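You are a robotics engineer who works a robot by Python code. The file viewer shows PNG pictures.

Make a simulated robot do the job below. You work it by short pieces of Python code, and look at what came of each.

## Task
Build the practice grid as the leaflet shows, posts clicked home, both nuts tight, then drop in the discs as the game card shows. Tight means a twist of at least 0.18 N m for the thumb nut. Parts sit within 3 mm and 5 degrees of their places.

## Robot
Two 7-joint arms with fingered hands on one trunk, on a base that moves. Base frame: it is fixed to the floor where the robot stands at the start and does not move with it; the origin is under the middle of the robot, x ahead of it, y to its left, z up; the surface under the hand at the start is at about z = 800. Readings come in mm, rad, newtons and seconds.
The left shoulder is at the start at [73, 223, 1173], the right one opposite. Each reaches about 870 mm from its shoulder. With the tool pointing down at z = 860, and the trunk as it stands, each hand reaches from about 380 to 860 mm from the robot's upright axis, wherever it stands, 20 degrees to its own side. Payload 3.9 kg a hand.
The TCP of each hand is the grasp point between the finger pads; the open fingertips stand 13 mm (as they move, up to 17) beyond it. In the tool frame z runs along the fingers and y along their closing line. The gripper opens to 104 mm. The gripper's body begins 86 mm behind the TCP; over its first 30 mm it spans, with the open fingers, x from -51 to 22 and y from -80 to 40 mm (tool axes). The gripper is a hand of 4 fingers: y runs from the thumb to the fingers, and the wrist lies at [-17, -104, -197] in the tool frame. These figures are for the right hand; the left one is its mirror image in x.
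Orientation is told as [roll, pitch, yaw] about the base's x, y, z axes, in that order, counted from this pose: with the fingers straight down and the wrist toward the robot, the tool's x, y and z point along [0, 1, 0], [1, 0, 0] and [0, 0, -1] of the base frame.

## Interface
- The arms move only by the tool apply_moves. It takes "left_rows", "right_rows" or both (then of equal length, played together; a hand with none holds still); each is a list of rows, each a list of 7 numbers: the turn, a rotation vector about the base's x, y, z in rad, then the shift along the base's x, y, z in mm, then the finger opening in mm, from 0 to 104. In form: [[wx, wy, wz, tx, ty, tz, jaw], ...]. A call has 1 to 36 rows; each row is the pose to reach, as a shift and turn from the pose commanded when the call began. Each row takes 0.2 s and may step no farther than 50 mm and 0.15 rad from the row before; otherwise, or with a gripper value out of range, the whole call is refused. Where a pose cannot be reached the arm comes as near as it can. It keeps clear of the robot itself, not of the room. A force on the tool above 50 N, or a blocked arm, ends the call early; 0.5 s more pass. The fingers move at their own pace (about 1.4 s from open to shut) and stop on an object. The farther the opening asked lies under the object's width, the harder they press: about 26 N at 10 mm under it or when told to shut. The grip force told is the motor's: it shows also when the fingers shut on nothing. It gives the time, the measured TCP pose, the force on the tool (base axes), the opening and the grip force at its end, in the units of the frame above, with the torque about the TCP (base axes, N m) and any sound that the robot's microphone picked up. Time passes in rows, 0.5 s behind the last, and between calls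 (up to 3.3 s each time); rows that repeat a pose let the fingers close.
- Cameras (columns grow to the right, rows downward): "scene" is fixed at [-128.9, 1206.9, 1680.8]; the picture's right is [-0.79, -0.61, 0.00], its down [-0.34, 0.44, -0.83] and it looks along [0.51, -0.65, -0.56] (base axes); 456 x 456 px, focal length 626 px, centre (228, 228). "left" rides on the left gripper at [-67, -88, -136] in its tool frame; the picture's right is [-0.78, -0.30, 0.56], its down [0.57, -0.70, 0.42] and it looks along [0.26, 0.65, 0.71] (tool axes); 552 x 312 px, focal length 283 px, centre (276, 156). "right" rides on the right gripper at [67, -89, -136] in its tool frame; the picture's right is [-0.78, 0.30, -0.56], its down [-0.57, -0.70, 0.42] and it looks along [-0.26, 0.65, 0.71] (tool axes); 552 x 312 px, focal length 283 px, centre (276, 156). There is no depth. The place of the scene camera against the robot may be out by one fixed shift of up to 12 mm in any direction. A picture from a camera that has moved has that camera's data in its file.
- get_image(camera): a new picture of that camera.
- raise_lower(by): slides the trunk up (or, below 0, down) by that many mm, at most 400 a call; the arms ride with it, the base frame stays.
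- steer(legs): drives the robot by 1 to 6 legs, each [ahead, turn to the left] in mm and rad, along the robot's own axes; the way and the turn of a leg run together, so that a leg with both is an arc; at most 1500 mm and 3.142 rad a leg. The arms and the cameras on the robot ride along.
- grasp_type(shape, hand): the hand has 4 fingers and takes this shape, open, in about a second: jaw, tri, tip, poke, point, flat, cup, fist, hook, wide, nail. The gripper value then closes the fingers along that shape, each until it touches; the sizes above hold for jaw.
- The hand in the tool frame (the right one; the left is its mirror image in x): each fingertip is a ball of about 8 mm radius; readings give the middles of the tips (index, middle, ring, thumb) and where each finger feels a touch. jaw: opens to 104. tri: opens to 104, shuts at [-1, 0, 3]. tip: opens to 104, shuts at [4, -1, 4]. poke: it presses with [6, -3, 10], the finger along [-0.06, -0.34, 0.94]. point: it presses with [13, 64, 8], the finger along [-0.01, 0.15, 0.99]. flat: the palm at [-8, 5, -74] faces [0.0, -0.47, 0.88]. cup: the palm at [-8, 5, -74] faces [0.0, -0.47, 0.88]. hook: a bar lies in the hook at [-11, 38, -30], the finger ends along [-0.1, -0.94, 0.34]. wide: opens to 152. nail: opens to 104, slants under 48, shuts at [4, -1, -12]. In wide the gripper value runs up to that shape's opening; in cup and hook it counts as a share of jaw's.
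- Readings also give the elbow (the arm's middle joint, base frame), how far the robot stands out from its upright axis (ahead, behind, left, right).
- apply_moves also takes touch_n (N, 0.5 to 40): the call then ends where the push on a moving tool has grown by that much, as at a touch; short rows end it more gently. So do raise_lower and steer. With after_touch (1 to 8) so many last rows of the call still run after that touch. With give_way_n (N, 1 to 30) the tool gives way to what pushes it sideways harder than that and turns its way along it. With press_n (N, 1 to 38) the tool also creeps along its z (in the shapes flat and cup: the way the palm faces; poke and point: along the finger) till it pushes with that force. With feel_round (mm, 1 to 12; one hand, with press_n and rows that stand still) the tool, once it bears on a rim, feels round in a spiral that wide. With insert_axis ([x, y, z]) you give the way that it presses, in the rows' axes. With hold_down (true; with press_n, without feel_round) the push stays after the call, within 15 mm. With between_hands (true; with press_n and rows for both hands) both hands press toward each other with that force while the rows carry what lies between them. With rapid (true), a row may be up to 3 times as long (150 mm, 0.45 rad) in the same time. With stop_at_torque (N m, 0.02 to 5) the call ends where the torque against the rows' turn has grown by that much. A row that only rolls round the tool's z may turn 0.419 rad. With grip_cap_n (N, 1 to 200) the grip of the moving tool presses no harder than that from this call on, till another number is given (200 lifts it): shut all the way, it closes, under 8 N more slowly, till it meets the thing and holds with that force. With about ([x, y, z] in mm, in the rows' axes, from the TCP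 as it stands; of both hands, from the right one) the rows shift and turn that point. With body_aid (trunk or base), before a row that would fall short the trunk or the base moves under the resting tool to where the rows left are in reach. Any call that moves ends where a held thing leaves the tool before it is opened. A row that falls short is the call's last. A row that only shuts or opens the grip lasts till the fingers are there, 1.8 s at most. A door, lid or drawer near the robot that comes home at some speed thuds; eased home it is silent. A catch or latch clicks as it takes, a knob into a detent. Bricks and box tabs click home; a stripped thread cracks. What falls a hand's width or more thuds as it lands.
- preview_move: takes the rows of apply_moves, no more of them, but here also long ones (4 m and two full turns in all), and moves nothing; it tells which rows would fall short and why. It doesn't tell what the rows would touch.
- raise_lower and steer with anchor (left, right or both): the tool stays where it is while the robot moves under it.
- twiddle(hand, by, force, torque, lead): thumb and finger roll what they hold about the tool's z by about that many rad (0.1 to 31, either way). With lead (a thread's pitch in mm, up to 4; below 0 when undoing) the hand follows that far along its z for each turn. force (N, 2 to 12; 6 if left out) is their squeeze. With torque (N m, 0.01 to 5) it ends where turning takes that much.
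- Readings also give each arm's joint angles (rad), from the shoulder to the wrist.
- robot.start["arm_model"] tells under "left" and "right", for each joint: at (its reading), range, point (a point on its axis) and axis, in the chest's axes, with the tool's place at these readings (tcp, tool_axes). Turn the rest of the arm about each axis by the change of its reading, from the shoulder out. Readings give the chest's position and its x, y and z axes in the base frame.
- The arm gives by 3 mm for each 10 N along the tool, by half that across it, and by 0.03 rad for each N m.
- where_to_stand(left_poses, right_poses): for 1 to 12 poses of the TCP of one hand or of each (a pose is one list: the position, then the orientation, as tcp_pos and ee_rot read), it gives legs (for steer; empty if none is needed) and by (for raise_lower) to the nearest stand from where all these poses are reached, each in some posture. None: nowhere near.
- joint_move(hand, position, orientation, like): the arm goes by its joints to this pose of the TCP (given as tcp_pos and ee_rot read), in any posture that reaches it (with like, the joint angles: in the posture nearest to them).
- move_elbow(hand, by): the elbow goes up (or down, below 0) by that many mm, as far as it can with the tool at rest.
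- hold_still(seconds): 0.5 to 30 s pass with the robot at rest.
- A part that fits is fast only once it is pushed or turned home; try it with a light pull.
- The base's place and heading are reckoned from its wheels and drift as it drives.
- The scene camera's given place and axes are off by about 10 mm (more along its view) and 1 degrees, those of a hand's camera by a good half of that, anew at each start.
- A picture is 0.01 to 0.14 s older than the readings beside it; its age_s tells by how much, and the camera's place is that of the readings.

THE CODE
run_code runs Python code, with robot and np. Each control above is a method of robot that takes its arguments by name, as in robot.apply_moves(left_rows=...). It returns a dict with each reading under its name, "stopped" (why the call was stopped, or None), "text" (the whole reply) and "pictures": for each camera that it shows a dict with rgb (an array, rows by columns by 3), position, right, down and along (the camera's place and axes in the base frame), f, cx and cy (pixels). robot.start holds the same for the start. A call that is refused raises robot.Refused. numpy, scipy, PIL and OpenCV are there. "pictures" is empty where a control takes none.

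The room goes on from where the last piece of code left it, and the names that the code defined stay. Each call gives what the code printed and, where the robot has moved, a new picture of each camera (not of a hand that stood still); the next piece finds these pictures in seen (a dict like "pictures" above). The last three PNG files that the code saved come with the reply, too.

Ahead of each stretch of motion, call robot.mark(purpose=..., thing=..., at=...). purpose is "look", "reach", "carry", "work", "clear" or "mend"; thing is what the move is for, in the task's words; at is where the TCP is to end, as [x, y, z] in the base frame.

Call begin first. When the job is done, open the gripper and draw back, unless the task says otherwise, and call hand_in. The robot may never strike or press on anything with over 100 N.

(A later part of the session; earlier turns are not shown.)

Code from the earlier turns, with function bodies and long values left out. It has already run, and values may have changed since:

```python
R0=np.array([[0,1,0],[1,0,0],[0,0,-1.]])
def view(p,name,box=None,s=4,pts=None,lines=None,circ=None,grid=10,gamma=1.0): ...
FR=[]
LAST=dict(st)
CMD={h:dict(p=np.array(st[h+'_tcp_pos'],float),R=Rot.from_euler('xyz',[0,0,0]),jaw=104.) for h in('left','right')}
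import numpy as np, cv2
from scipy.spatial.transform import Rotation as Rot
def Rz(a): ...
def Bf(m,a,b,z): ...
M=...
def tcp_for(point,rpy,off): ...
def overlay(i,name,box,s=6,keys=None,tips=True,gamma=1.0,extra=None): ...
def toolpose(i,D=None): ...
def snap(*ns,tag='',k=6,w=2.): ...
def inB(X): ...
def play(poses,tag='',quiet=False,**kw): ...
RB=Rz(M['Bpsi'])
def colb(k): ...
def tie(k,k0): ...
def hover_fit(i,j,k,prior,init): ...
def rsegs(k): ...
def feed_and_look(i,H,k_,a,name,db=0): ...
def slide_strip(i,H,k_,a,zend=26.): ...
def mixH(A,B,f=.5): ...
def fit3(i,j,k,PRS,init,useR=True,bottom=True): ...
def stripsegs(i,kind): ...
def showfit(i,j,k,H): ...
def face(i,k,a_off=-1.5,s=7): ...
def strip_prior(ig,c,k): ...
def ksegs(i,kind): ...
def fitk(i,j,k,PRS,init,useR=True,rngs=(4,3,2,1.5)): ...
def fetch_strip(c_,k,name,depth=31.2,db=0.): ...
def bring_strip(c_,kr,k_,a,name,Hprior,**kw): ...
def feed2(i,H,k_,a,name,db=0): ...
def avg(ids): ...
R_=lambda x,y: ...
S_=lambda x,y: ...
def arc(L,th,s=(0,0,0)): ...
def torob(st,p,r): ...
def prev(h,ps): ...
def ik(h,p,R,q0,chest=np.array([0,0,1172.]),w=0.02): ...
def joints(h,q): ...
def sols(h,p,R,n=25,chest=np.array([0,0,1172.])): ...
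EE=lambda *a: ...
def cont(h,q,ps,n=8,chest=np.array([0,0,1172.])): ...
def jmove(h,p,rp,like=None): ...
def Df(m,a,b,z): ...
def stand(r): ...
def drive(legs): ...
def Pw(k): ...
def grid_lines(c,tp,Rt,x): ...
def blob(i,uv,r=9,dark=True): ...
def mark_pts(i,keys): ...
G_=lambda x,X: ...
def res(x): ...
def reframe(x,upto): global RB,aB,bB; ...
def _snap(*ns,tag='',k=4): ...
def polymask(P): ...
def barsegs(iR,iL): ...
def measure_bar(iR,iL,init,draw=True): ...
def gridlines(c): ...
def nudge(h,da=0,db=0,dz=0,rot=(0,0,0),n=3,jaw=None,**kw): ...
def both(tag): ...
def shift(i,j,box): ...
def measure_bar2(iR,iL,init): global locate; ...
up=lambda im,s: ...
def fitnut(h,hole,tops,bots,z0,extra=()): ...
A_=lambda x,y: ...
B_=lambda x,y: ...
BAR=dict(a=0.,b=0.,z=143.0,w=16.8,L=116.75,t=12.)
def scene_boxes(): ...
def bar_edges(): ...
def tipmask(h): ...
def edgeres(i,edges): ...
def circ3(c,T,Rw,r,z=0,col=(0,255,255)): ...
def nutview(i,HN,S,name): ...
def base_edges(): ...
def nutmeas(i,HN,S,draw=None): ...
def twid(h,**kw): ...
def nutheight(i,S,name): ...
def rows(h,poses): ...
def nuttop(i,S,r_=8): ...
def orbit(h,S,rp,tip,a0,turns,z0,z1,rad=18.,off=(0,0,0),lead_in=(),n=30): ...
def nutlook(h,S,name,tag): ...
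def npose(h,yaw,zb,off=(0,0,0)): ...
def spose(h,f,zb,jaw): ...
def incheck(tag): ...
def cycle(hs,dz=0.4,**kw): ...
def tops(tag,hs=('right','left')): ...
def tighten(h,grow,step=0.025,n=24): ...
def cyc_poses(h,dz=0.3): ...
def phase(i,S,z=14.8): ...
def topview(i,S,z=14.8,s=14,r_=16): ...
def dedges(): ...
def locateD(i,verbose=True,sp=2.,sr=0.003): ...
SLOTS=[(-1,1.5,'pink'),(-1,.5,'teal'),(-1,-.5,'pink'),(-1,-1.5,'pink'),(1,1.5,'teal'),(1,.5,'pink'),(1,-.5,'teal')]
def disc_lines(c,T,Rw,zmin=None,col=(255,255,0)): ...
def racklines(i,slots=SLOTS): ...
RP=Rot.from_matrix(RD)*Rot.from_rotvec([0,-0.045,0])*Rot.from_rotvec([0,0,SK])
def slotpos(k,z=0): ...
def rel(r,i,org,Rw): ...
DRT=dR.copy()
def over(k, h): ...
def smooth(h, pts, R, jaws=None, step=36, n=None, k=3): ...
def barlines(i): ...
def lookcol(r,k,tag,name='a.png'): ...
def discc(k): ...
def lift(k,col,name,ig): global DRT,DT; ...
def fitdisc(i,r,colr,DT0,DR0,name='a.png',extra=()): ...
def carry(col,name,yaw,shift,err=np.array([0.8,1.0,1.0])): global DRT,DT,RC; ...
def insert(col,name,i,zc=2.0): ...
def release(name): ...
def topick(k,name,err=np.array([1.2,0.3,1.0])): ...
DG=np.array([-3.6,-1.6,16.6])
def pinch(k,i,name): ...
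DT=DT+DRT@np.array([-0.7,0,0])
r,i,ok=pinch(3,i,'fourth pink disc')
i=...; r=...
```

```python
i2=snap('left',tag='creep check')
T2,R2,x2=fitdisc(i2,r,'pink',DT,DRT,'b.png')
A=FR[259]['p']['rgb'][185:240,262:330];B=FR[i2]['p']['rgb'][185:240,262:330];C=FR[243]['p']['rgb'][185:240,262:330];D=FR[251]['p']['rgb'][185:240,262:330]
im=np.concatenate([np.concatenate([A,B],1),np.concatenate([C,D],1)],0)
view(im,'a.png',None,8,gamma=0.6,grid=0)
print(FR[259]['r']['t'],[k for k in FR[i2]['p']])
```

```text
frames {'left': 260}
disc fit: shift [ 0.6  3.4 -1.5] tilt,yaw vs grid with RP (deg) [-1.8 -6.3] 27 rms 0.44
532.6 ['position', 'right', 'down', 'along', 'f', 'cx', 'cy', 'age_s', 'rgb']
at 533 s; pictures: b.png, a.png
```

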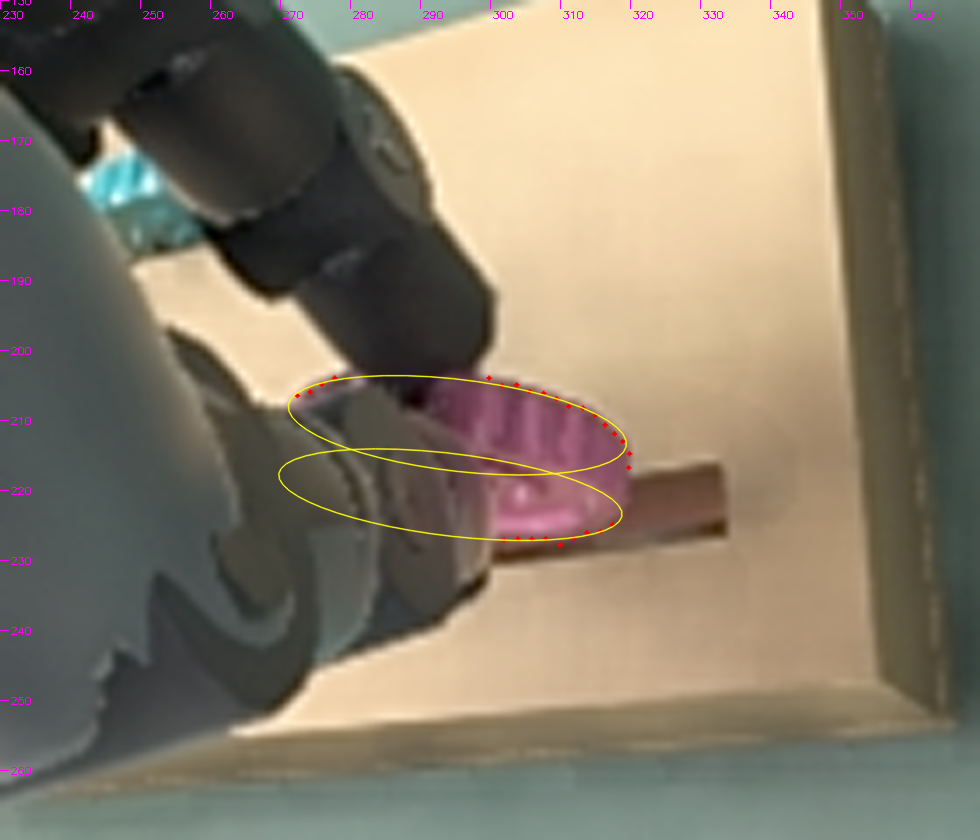

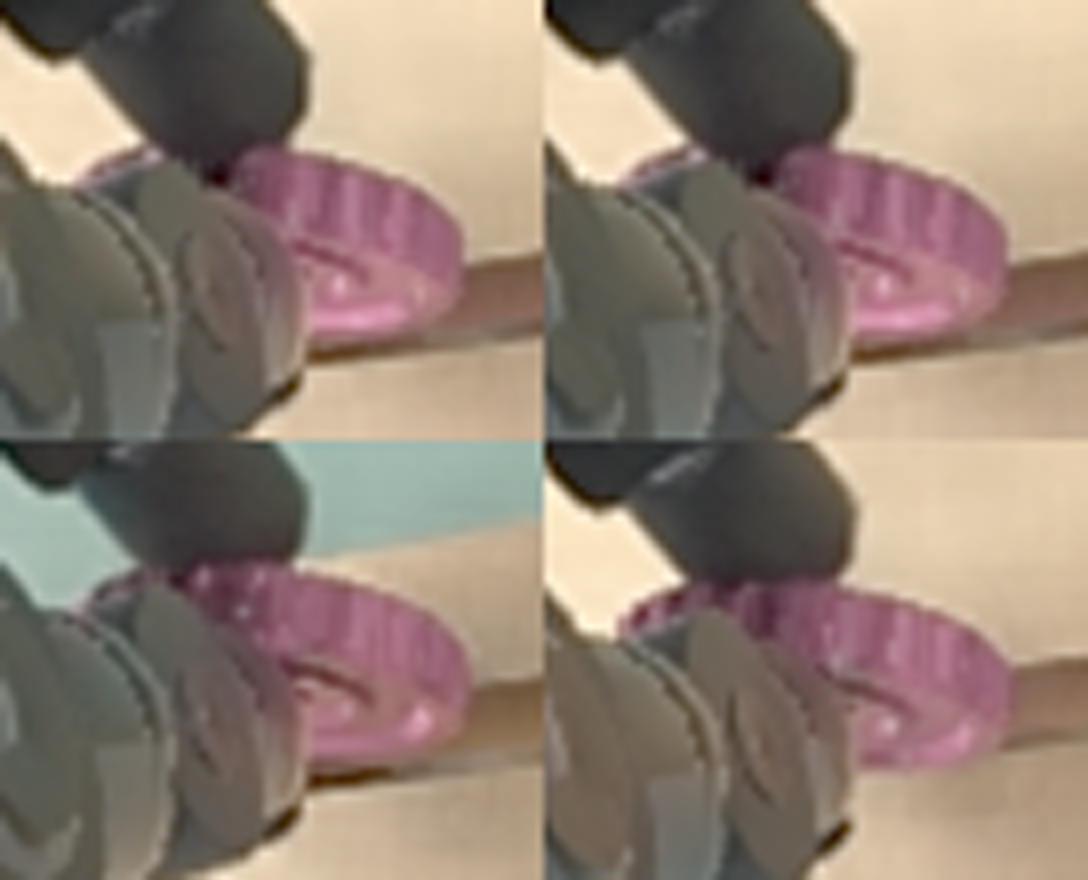

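```python
r,i=carry(4,'fourth pink disc',-0.12,(0.3,2.4,-0.4),err=np.array([0.3,0.6,0.0]))
```

```text
rows 14 least clearance to nut 9.8
carry: None [0.5, -0.3, 0.6] 1.5 6.6 [[-5.5, 1.3, 4.0], None, None, [-3.7, -3.7, 3.2]]
frames {'left': 261}
locate 261 [-1.   2.2  1.6  0.1  0.2 -0.1] true-cmd [-0.6 -0.2  0.7] [(11, -0.0), (15, 0.0), (2, 0.1), (15, 0.1), (12, -0.1), (9, -0.3), (9, 0.1), (14, 0.2), (11, 0.2), (11, 0.3), (6, 0.2), (8, 0.1), (12, -0.1), (16, 0.1), (11, 0.0), (7, -0.1)]
disc centre rel. slot [-1.2 -0.6 24.7]
at 536 s; pictures: scene, left, a.png
```

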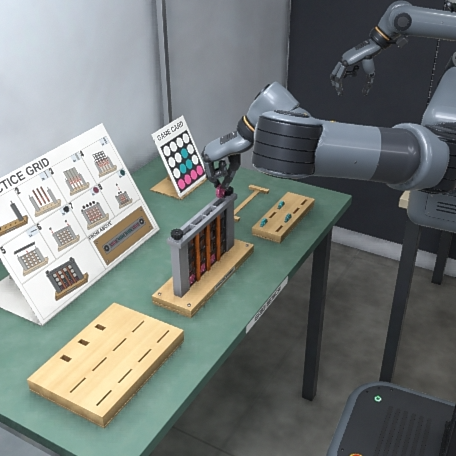

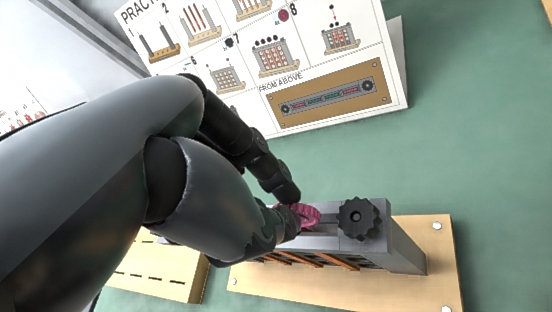

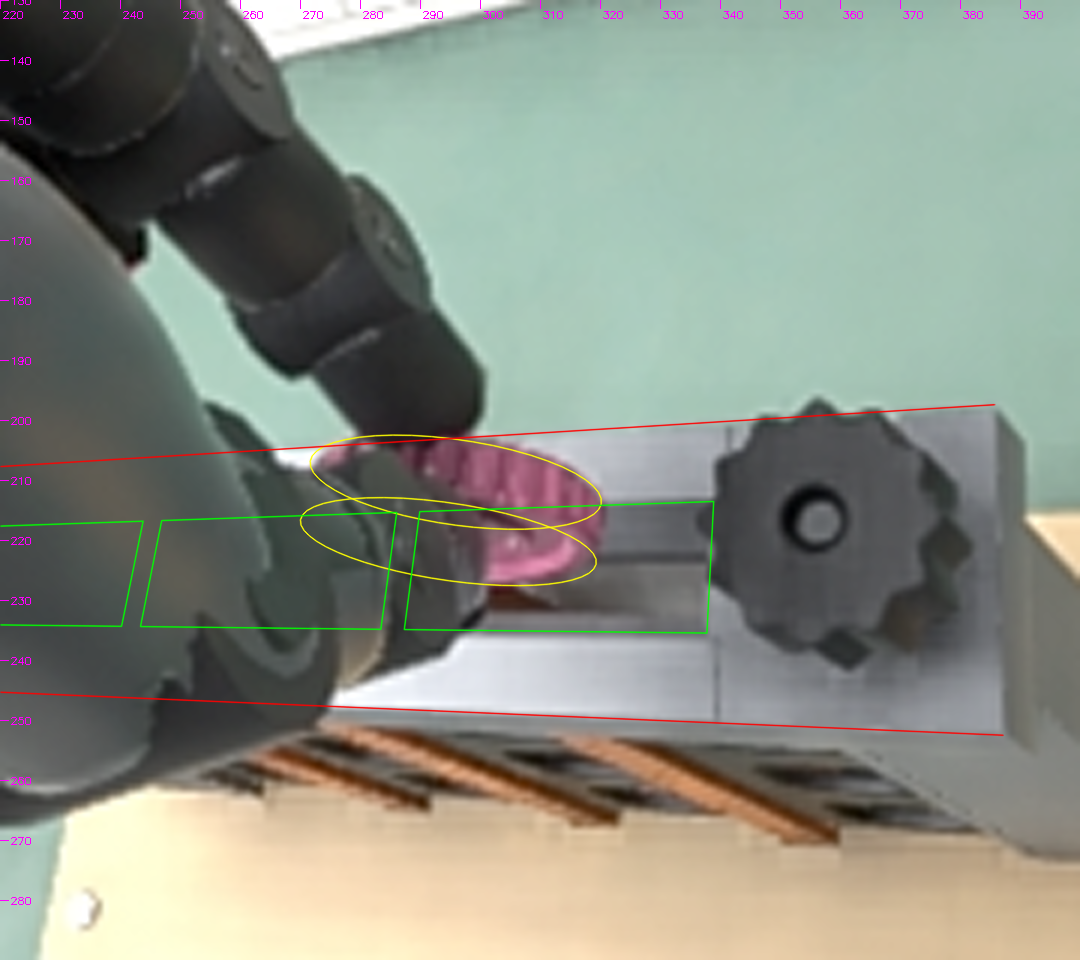

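```python
r,i=insert(4,'fourth pink disc',i,zc=1.5)
```

```text
insert: None [0.4, 0.2, 0.2] 1.9 7.4
frames {'left': 262}
locate 262 [-0.4  1.3  0.9 -0.3  0.9  0.4] true-cmd [-0.8  1.   0. ] [(12, -0.1), (17, -0.0), (16, 0.1), (15, -0.2), (12, -0.3), (10, 0.1), (17, 0.2), (14, 0.1), (14, 0.3), (3, 0.1), (5, 0.2), (13, -0.4), (17, -0.1), (10, 0.0), (2, -0.1), (3, 0.1)]
disc centre rel. slot [-0.2  1.   0.8]
release: None ['heard: thud']
frames {'left': 263}
frames {'scene': 264}
at 539 s; pictures: scene, left, a.png, b.png
```

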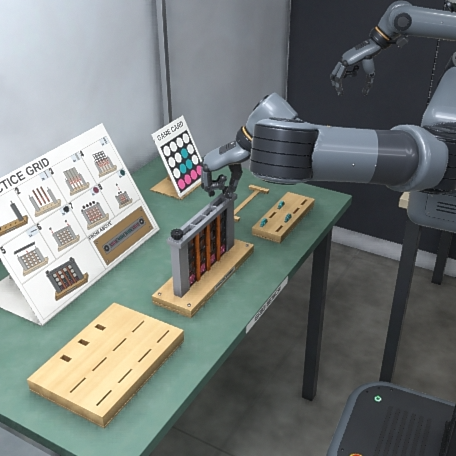

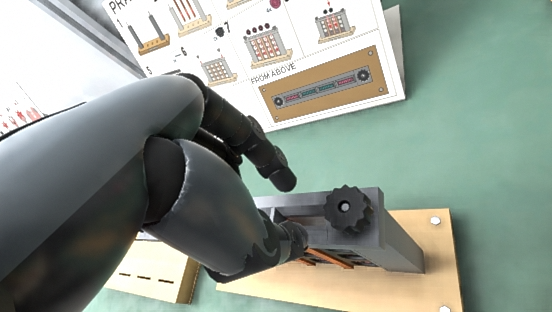

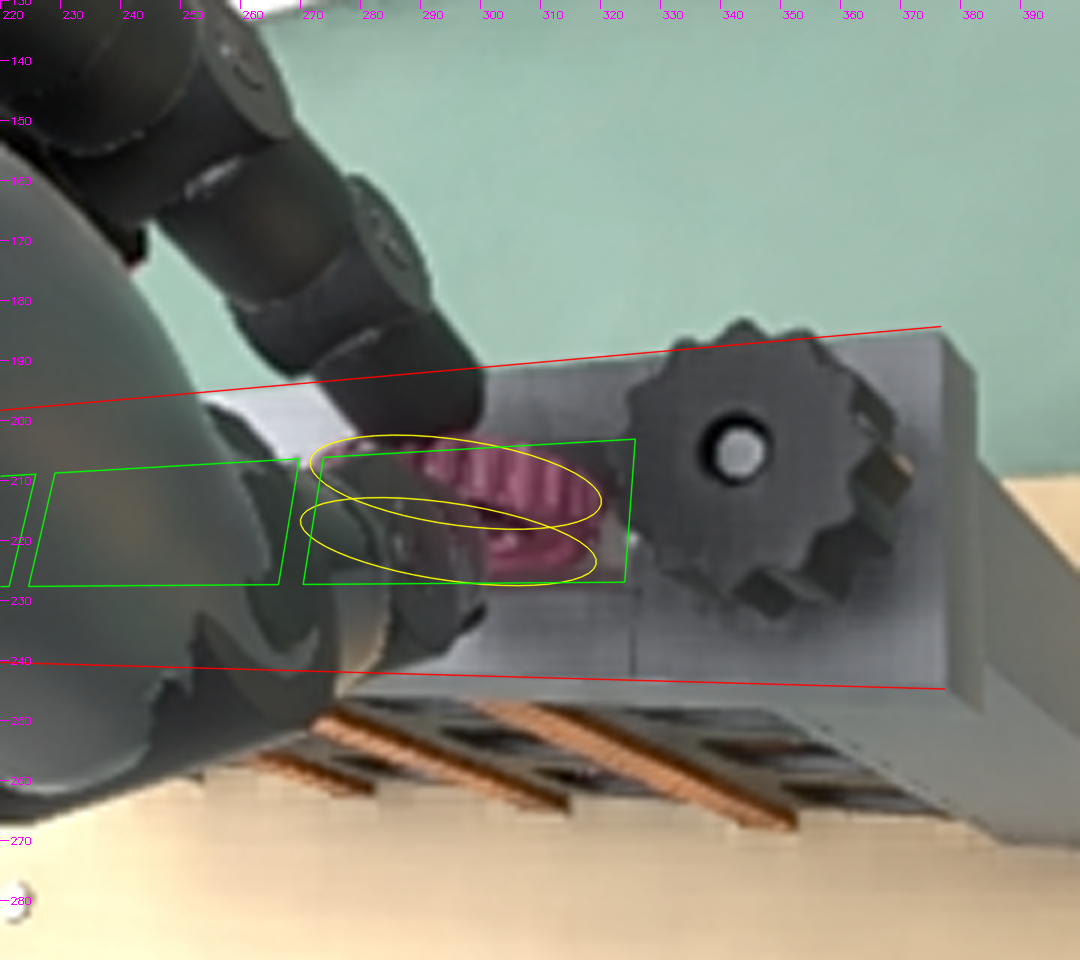

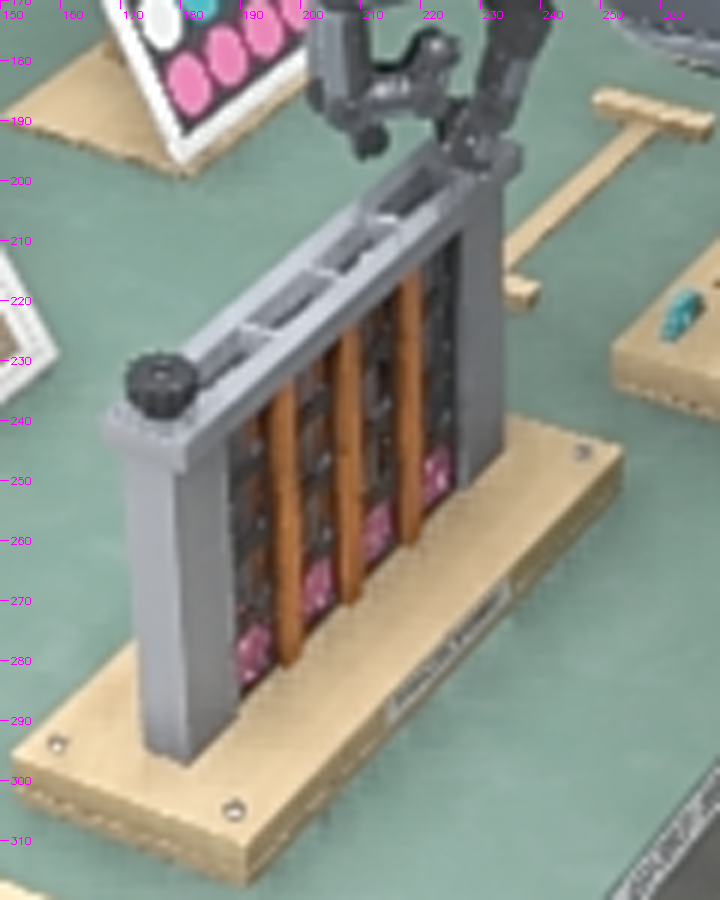

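```python
i,d=topick(4,'first teal disc')
j=snap('scene');view(FR[j]['p'],'b.png',(140,105,220,205),8)
```

```text
rows 11 least clearance to nut 7.7
None [0.4, -0.6, -0.6]
frames {'left': 265}
locateD 265 [-0.  -0.   0.1  1.   0.5  0.8] [(25, -0.0), (10, -0.0)]
to go [-0.3  0.8 -8.6]
tips [[19.6, 2.5, 18.3], [-17.8, -5.1, 18.5]] touch []
frames {'scene': 266}
at 541 s; pictures: scene, left, a.png, b.png
```

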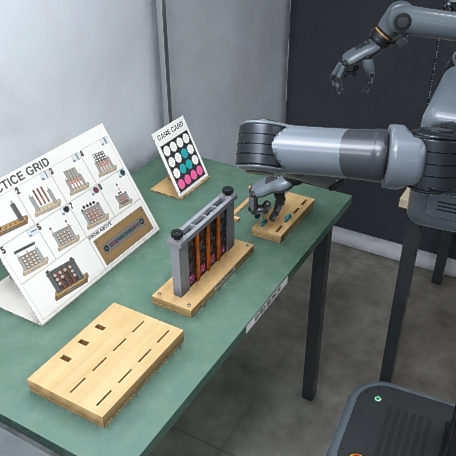

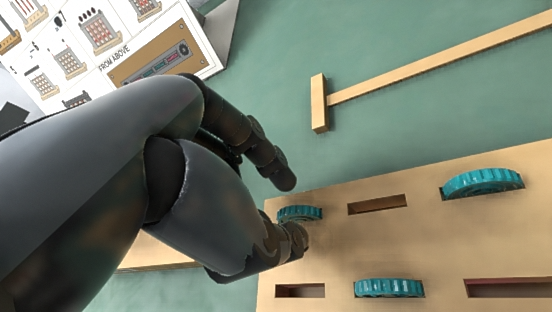

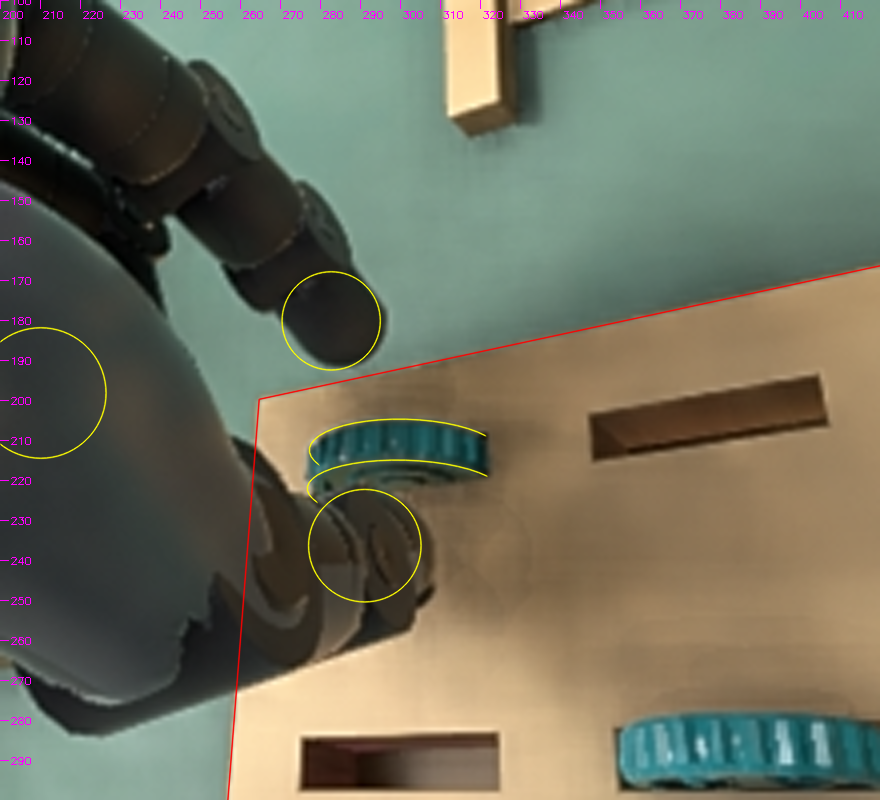

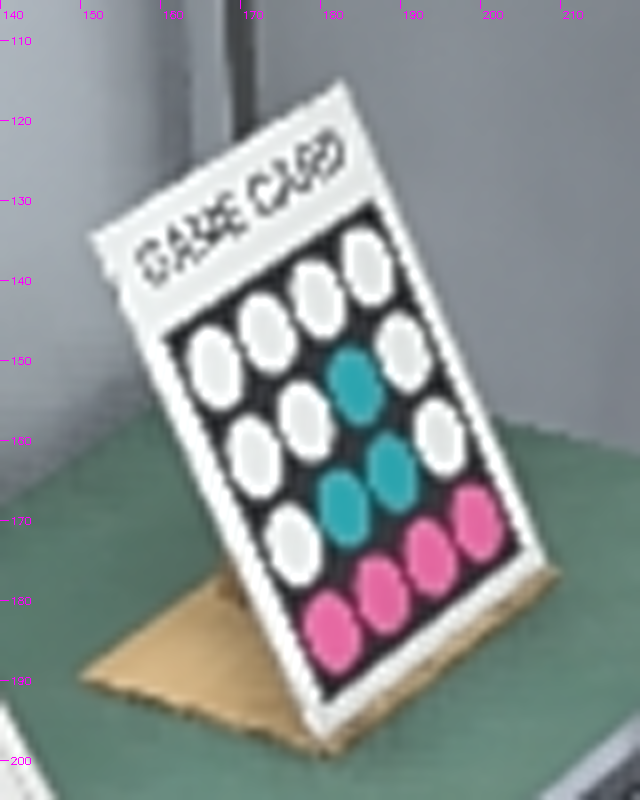

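```python
def pinch(k,i,name):
    for it in range(2):
        tp,Rt=toolpose(i);d=(discc(k)-(tp+Rt@DG))@RB+(np.array([0.4,0,0.3]) if it==0 else 0)
        if it==1 and (touched or d[2]>-1.4): break
        c=CMD['left'];p1=c['p']+RB@d
        fs=((.55,22),(.2,20),(0,18)) if it==0 else ((0,18),)
        r=play({'left':[(p1-RB@d*np.array([f*f,f*f,f]),RP,j) for f,j in fs]},quiet=True,touch_n=2)
        print('descent:',r['stopped'],r['left_force'],r.get('left_touch'))
        touched=bool(r['stopped']) or any(t is not None for t in r.get('left_touch',[]))
        i=snap('left',tag=name);locateD(i)
        tp,Rt=toolpose(i);d2=(discc(k)-(tp+Rt@DG))@RB;print('residual',np.round(d2,1))
    p2=CMD['left']['p'].copy()
    if touched: p2[2]+=1.1
    if abs(d2[0])>1.5: p2+=RB@np.array([d2[0]*0.7,0,0])
    ps=[(p2,RP,0)] if np.allclose(p2,CMD['left']['p'],atol=1e-6,rtol=0) else [(p2,RP,14),(p2,RP,0)]
    r=play({'left':ps},quiet=True,grip_cap_n=7)
    print('close:',r['stopped'],r['left_force'],r['left_opening'],r['left_gripper_force'],r.get('left_touch'))
    i=snap('left',tag=name);locateD(i);rel(r,i,slotpos(k,0),Rz(M['Dpsi']))
    tp,Rt=toolpose(i);dd=Rt.T@(discc(k)-tp);print('disc in tool',np.round(dd,1))
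    overlay(i,'c.png',(230,150,360,260),6,extra=racklines(i,[SLOTS[k]]),tips=False)
    t=r.get('left_touch',[None]*4)
    ok=(not r['stopped']) and t[0] is not None and t[3] is not None and t[0][2]<7 and t[3][2]<7 and abs(t[0][1]-t[3][1])<9 and dd[2]<19.3
    return r,i,ok
r,i,ok=pinch(4,i,'first teal disc');print(ok)
if ok:
    r,i=lift(4,2,'first teal disc',i)
    T1,R1,x=fitdisc(i,r,'teal',DT,DRT,'b.png')
```

```text
descent: stopped in row 3 (left hand): the force on the tool changed by as much as was asked; the commanded pose now lies on the row's line, as far along as the tool got [-0.3, -0.1, 1.7] [None, None, None, [-3.5, -20.9, 13.5]]
frames {'left': 267}
locateD 267 [-0.2 -0.1  0.4  0.9 -0.7 -0.2] [(25, 0.0), (10, 0.0)]
residual [-0.1  0.9 -0.8]
close: None [0.8, -0.1, 0.8] 8.9 7.0 [[-5.2, 1.9, 2.9], None, None, [-2.6, -4.1, 1.9]]
frames {'left': 268}
locateD 268 [-0.1 -0.1  0.1  0.7 -0.5 -0.1] [(25, 0.0), (10, 0.0)]
tips [[7.6, -0.8, 12.7], [-10.9, -0.9, 13.0]] touch [[2.8, -1.1, 12.7], [-3.8, -1.1, 13.4]]
disc in tool [-3.4 -1.  17.9]
True
lift: None [0.1, -0.2, 0.3] 7.7 6.8 [-6.8, 6.5, 3.1] [0.1, -9.5, 1.7] [[-5.4, 1.2, 2.7], None, None, [-2.1, -4.0, 1.8]]
frames {'left': 269}
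locateD 269 [-0.1 -0.1  0.2  0.3 -0.1  0. ] [(27, -0.0), (11, 0.0)]
tips [[7.6, -0.2, 15.1], [-9.8, -0.1, 15.7]] touch [[2.2, -1.0, 15.3], [-3.9, 0.0, 15.9]]
disc fit: shift [-0.   2.6 -1.9] tilt,yaw vs grid with RP (deg) [-3.4 -3.7] 28 rms 0.74
at 546 s; pictures: scene, left, c.png, a.png, b.png
```

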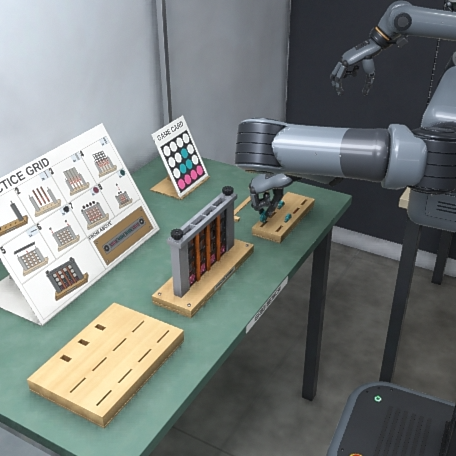

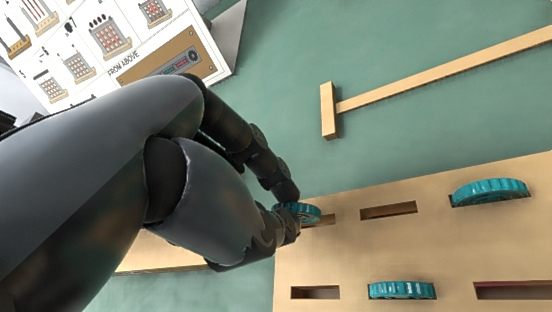

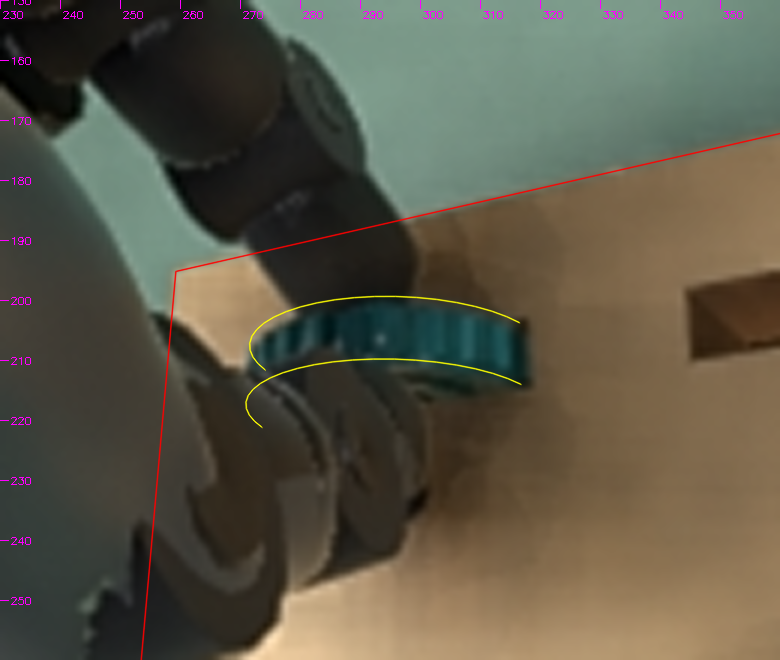

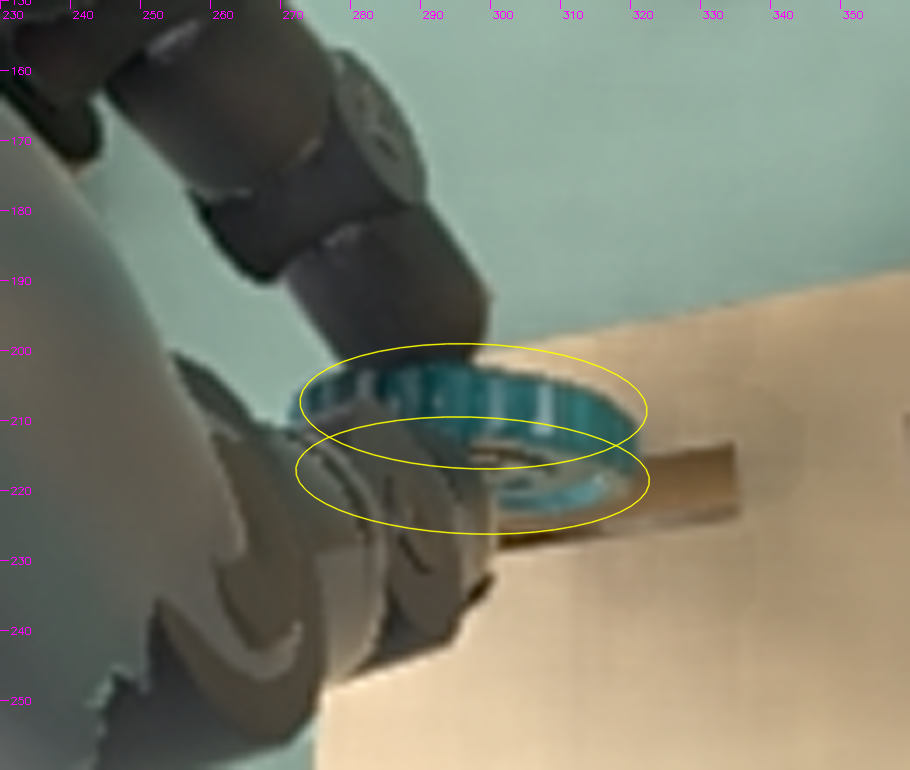

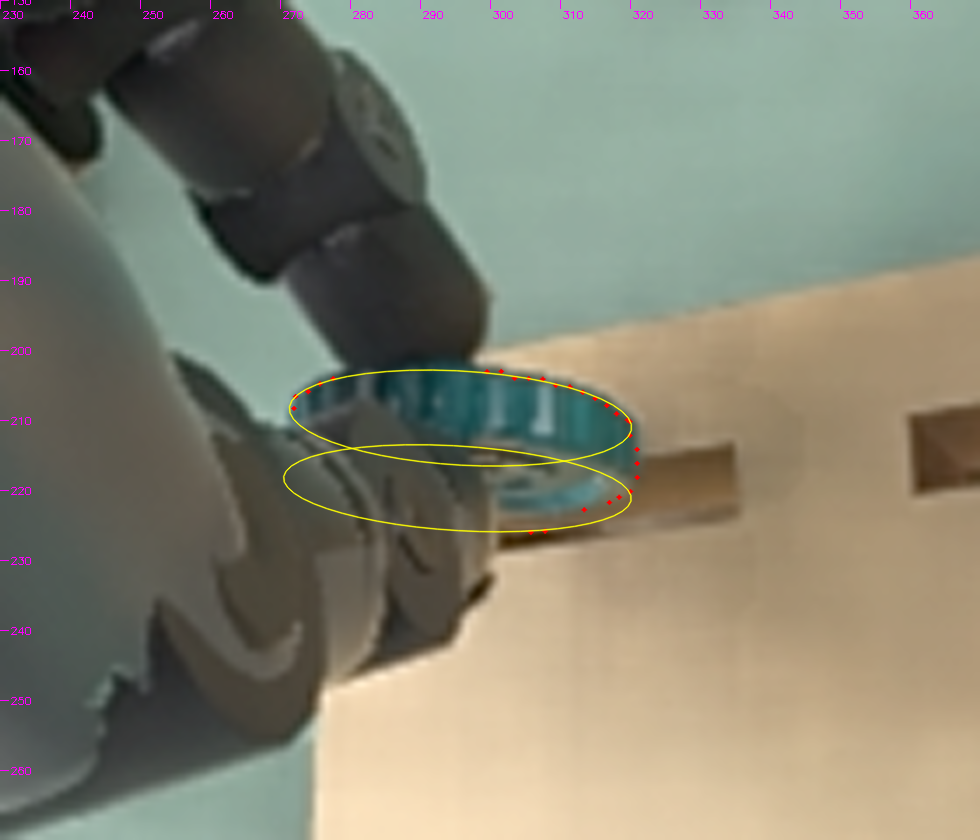

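```python
def carry(col,name,yaw,shift,tilt=0.,err=np.array([0.3,0.6,0.5])):
    global DT,DRT,RC
    DT=DT+DRT@np.array(shift,float);DRT=DRT@Rot.from_rotvec([0,tilt,yaw]).as_matrix()
    dv=-RB@np.array([0,tilt,yaw]);RC=Rot.from_rotvec(dv)*RP
    pe=tcp_for(Bf(M,BAR['a'],colb(col),BAR['z']+8+16),RC,DT)-err
    c=CMD['left']['p'];zt=1034
    pts=[np.array([c[0]+2,c[1]+12,1000]),np.array([pe[0]*.5+c[0]*.5+5,165,zt+4]),np.array([pe[0]+2,pe[1]-(25 if col<4 else 8),zt]),pe]
    ps=smooth('left',pts,RP,step=42);n=len(ps)
    ps=[(p,Rot.from_rotvec(dv*min(1,(q+1)/(n-3)))*RP,0) for q,(p,_,_) in enumerate(ps)]
    B=np.array([inB(p+R.as_matrix()@R0@DT)-[0,0,BAR['z']] for p,R,_ in ps])
    Bi=np.concatenate([a+np.linspace(0,1,10)[:,None]*(b-a) for a,b in zip(B[:-1],B[1:])])
    dn=np.hypot(np.maximum(0,np.abs(Bi[:,1]+103)-13),np.maximum(0,Bi[:,2]-15))-16
    print('rows',n,'least clearance to nut',round(dn.min(),1));assert dn.min()>7
    pv=robot.preview_move(left_rows=rows('left',ps));print(pv['text'][:200])
    r=play({'left':ps},quiet=True);print('carry:',r['stopped'],r['left_force'],r['left_opening'],r['left_gripper_force'],r.get('left_touch'))
    i=lookcol(r,col,name)
    return r,i
r,i=carry(2,'first teal disc',-0.07,(0.6,1.8,-0.5),tilt=-0.09)
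```

```text
rows 13 least clearance to nut 21.3
every row is in reach
left fingertips at the last pose, as now bent (base frame): [[611.0, 350.0, 1001.0], [596.0, 360.0, 1061.0], [583.0, 374.0, 1069.0], [593.0, 347.0, 1003.0]]
carry: None [-0.4, -0.3, 0.0] 8.1 6.7 [[-5.3, 2.2, 3.6], None, None, [-3.4, -5.5, 1.5]]
frames {'left': 270}
locate 270 [-5.5 -0.8  1.7 -0.3  1.3 -0.5] true-cmd [-0.9  1.7 -1.7] [(5, 0.2), (14, -0.1), (6, -0.1), (5, 0.1), (2, -0.3), (14, 0.2), (4, 0.3), (3, 0.3), (6, 0.1), (5, -0.0), (8, 0.0), (7, 0.1), (12, -0.1), (14, 0.2), (14, -0.2)]
disc centre rel. slot [-1.   1.1 21.8]
at 549 s; pictures: scene, left, a.png
```

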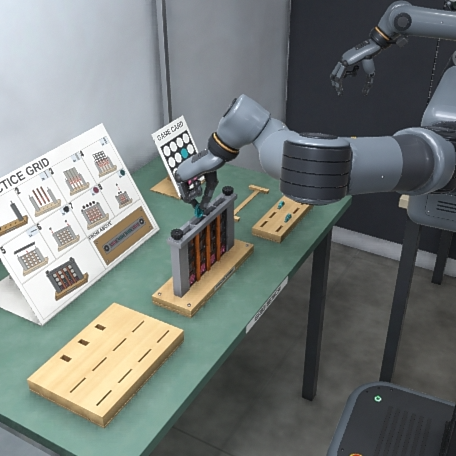

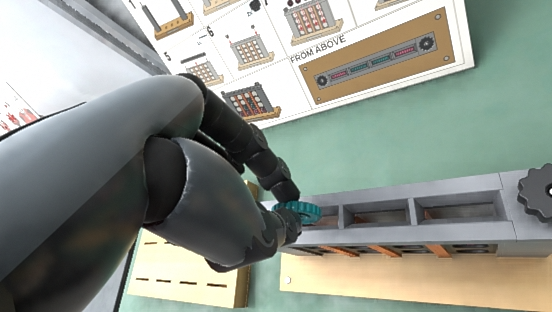

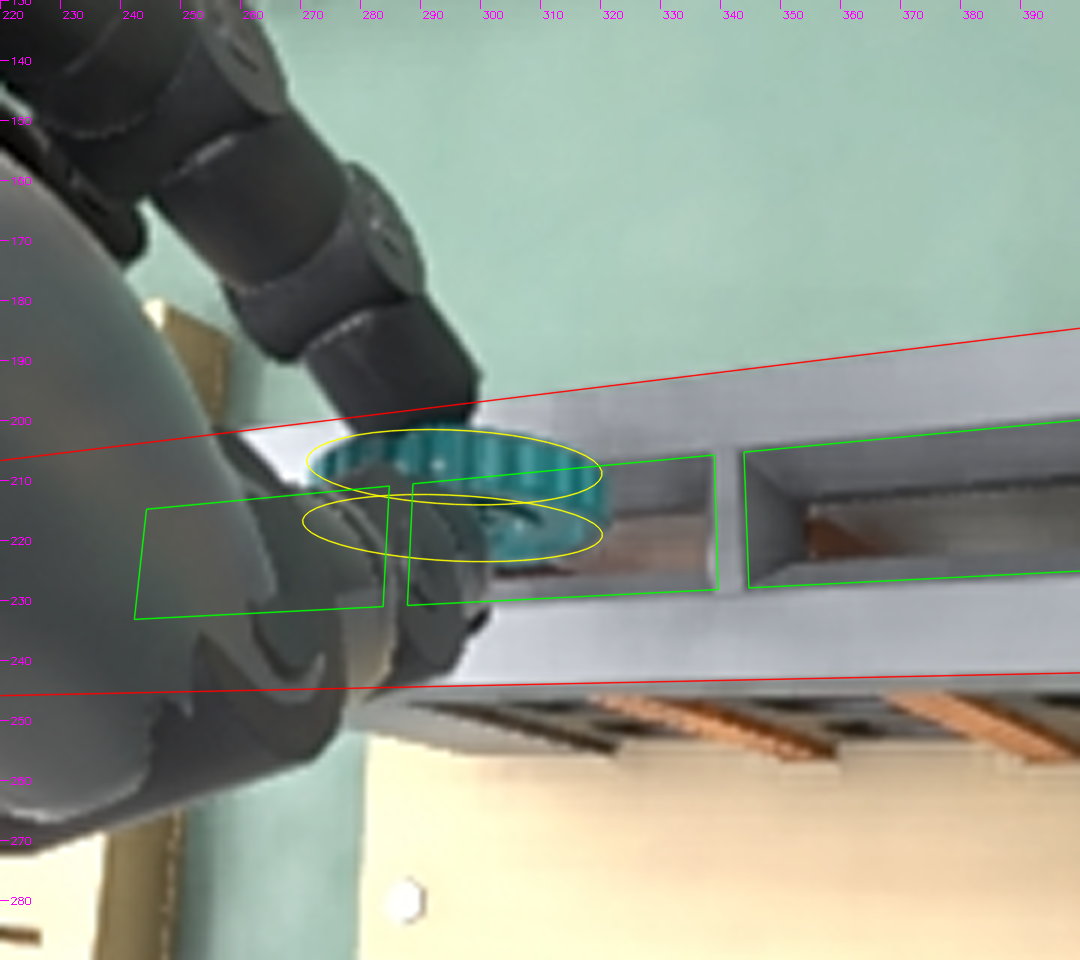

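```python
r,i=insert(2,'first teal disc',i,zc=1.5)
```

```text
insert: None [0.4, -0.3, -0.3] 8.1 6.9
frames {'left': 271}
locate 271 [-3.8 -0.6  2.   0.1  0.4  1. ] true-cmd [0.8 1.3 0.4] [(5, 0.1), (12, 0.0), (4, -0.2), (3, -0.3), (3, -0.3), (15, 0.4), (5, 0.2), (4, 0.5), (7, 0.1), (6, 0.0), (9, 0.1), (8, 0.2), (14, -0.0), (13, 0.1), (13, -0.3)]
disc centre rel. slot [ 1.4 -0.4  3.6]
release: None []
frames {'left': 272}
frames {'scene': 273}
at 551 s; pictures: scene, left, a.png, b.png
```

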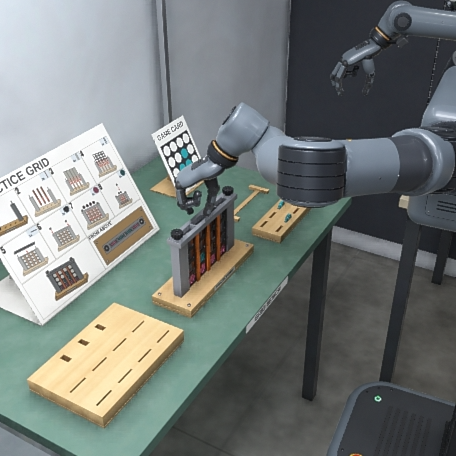

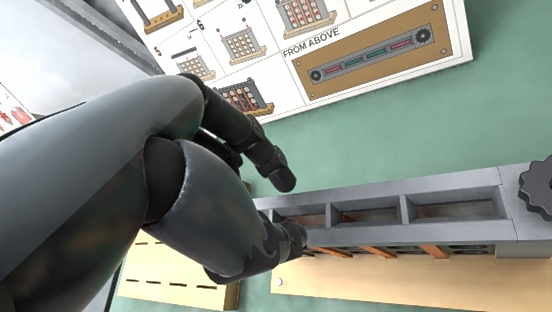

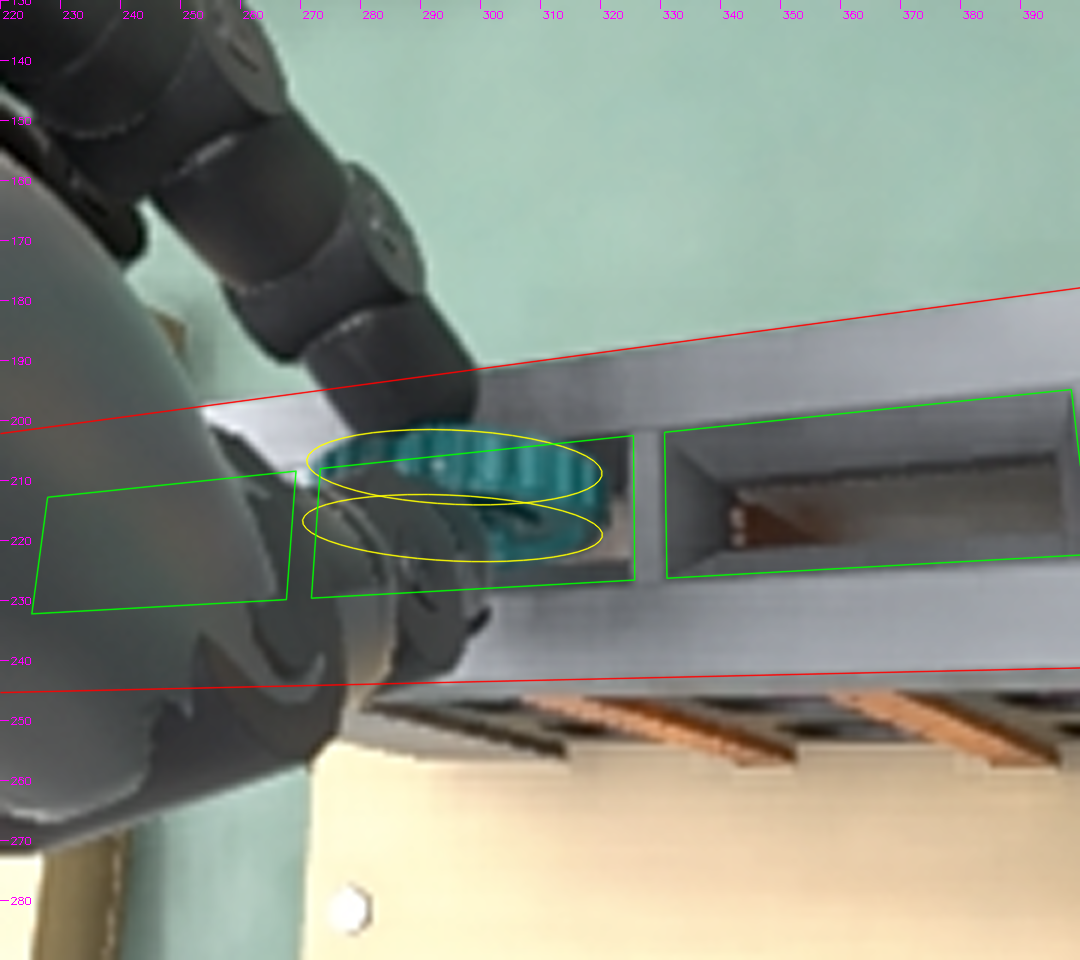

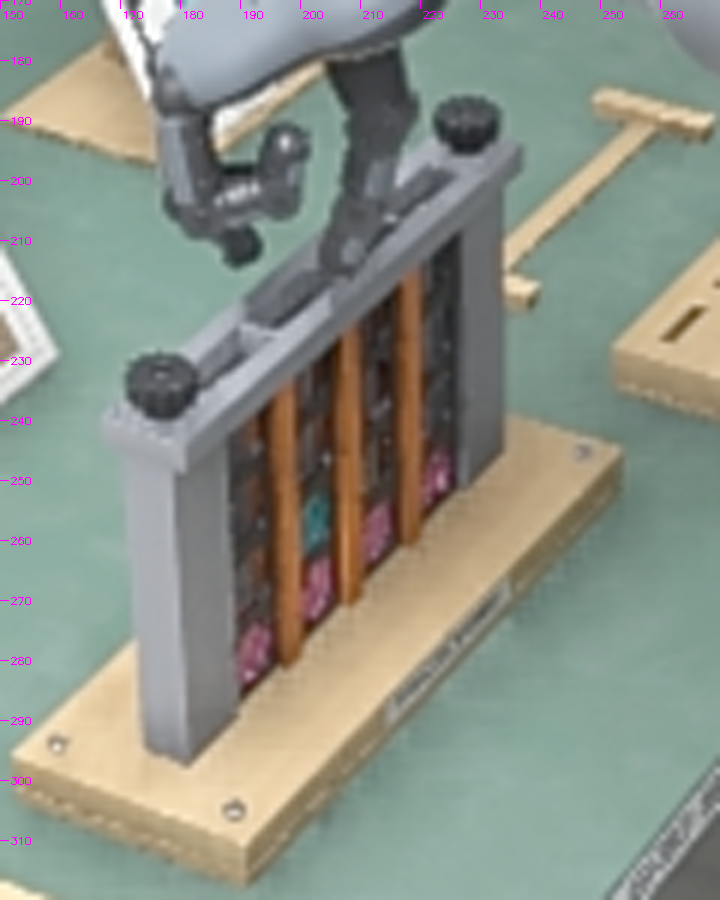

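```python
i,d=topick(1,'second teal disc')
if abs(d[0])<4 and abs(d[1])<4 and -13<d[2]<-2:
    r,i,ok=pinch(1,i,'second teal disc');print(ok)
    if ok:
        r,i=lift(1,3,'second teal disc',i)
        T1,R1,x=fitdisc(i,r,'teal',DT,DRT,'b.png')
```

```text
rows 13 least clearance to nut 20.7
None [-0.5, -0.1, 0.6]
frames {'left': 274}
locateD 274 [-0.4  0.2  1.1  1.2  1.7 -1.3] [(28, 0.0), (20, -0.0), (18, -0.0)]
to go [-0.7 -1.6 -4. ]
tips [[19.8, 4.5, 15.4], [-17.6, -3.0, 15.1]] touch []
descent: None [-0.7, -0.3, -0.1] None
frames {'left': 275}
locateD 275 [-0.7  0.2  1.3  0.8  0.4 -2. ] [(27, 0.0), (21, -0.1), (24, -0.0)]
residual [ 0.6  1.7 -0.2]
close: None [0.1, -1.0, 0.5] 1.7 6.6 [[-4.9, 4.3, 4.2], None, None, [-2.2, -2.3, 2.7]]
frames {'left': 276}
locateD 276 [-0.6  0.3  1.1  0.8  0.4 -2.1] [(27, 0.1), (21, -0.1), (24, -0.0)]
tips [[10.0, -0.8, 10.7], [-8.6, -0.4, 10.7]] touch [[4.8, -1.1, 10.4], [-2.4, -1.2, 11.6]]
disc in tool [-2.3 -0.4 16.8]
True
lift: None [-0.1, 1.0, -0.7] 1.4 7.2 [-7.6, 8.0, 4.0] [1.0, -7.7, 3.3] [[-4.8, 3.4, 3.6], None, None, [-2.3, -1.2, 3.0]]
frames {'left': 277}
locateD 277 [-0.5  0.1  1.4  0.9  1.2 -1.1] [(29, 0.1), (25, -0.0), (26, -0.0)]
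tips [[9.2, -1.5, 13.2], [-8.6, 0.2, 13.1]] touch [[3.9, -0.8, 13.4], [-1.3, -0.3, 13.7]]
disc fit: shift [ 0.1  4.  -1.6] tilt,yaw vs grid with RP (deg) [ 1.4 -4. ] 25 rms 0.43
at 559 s; pictures: scene, left, c.png, a.png, b.png
```

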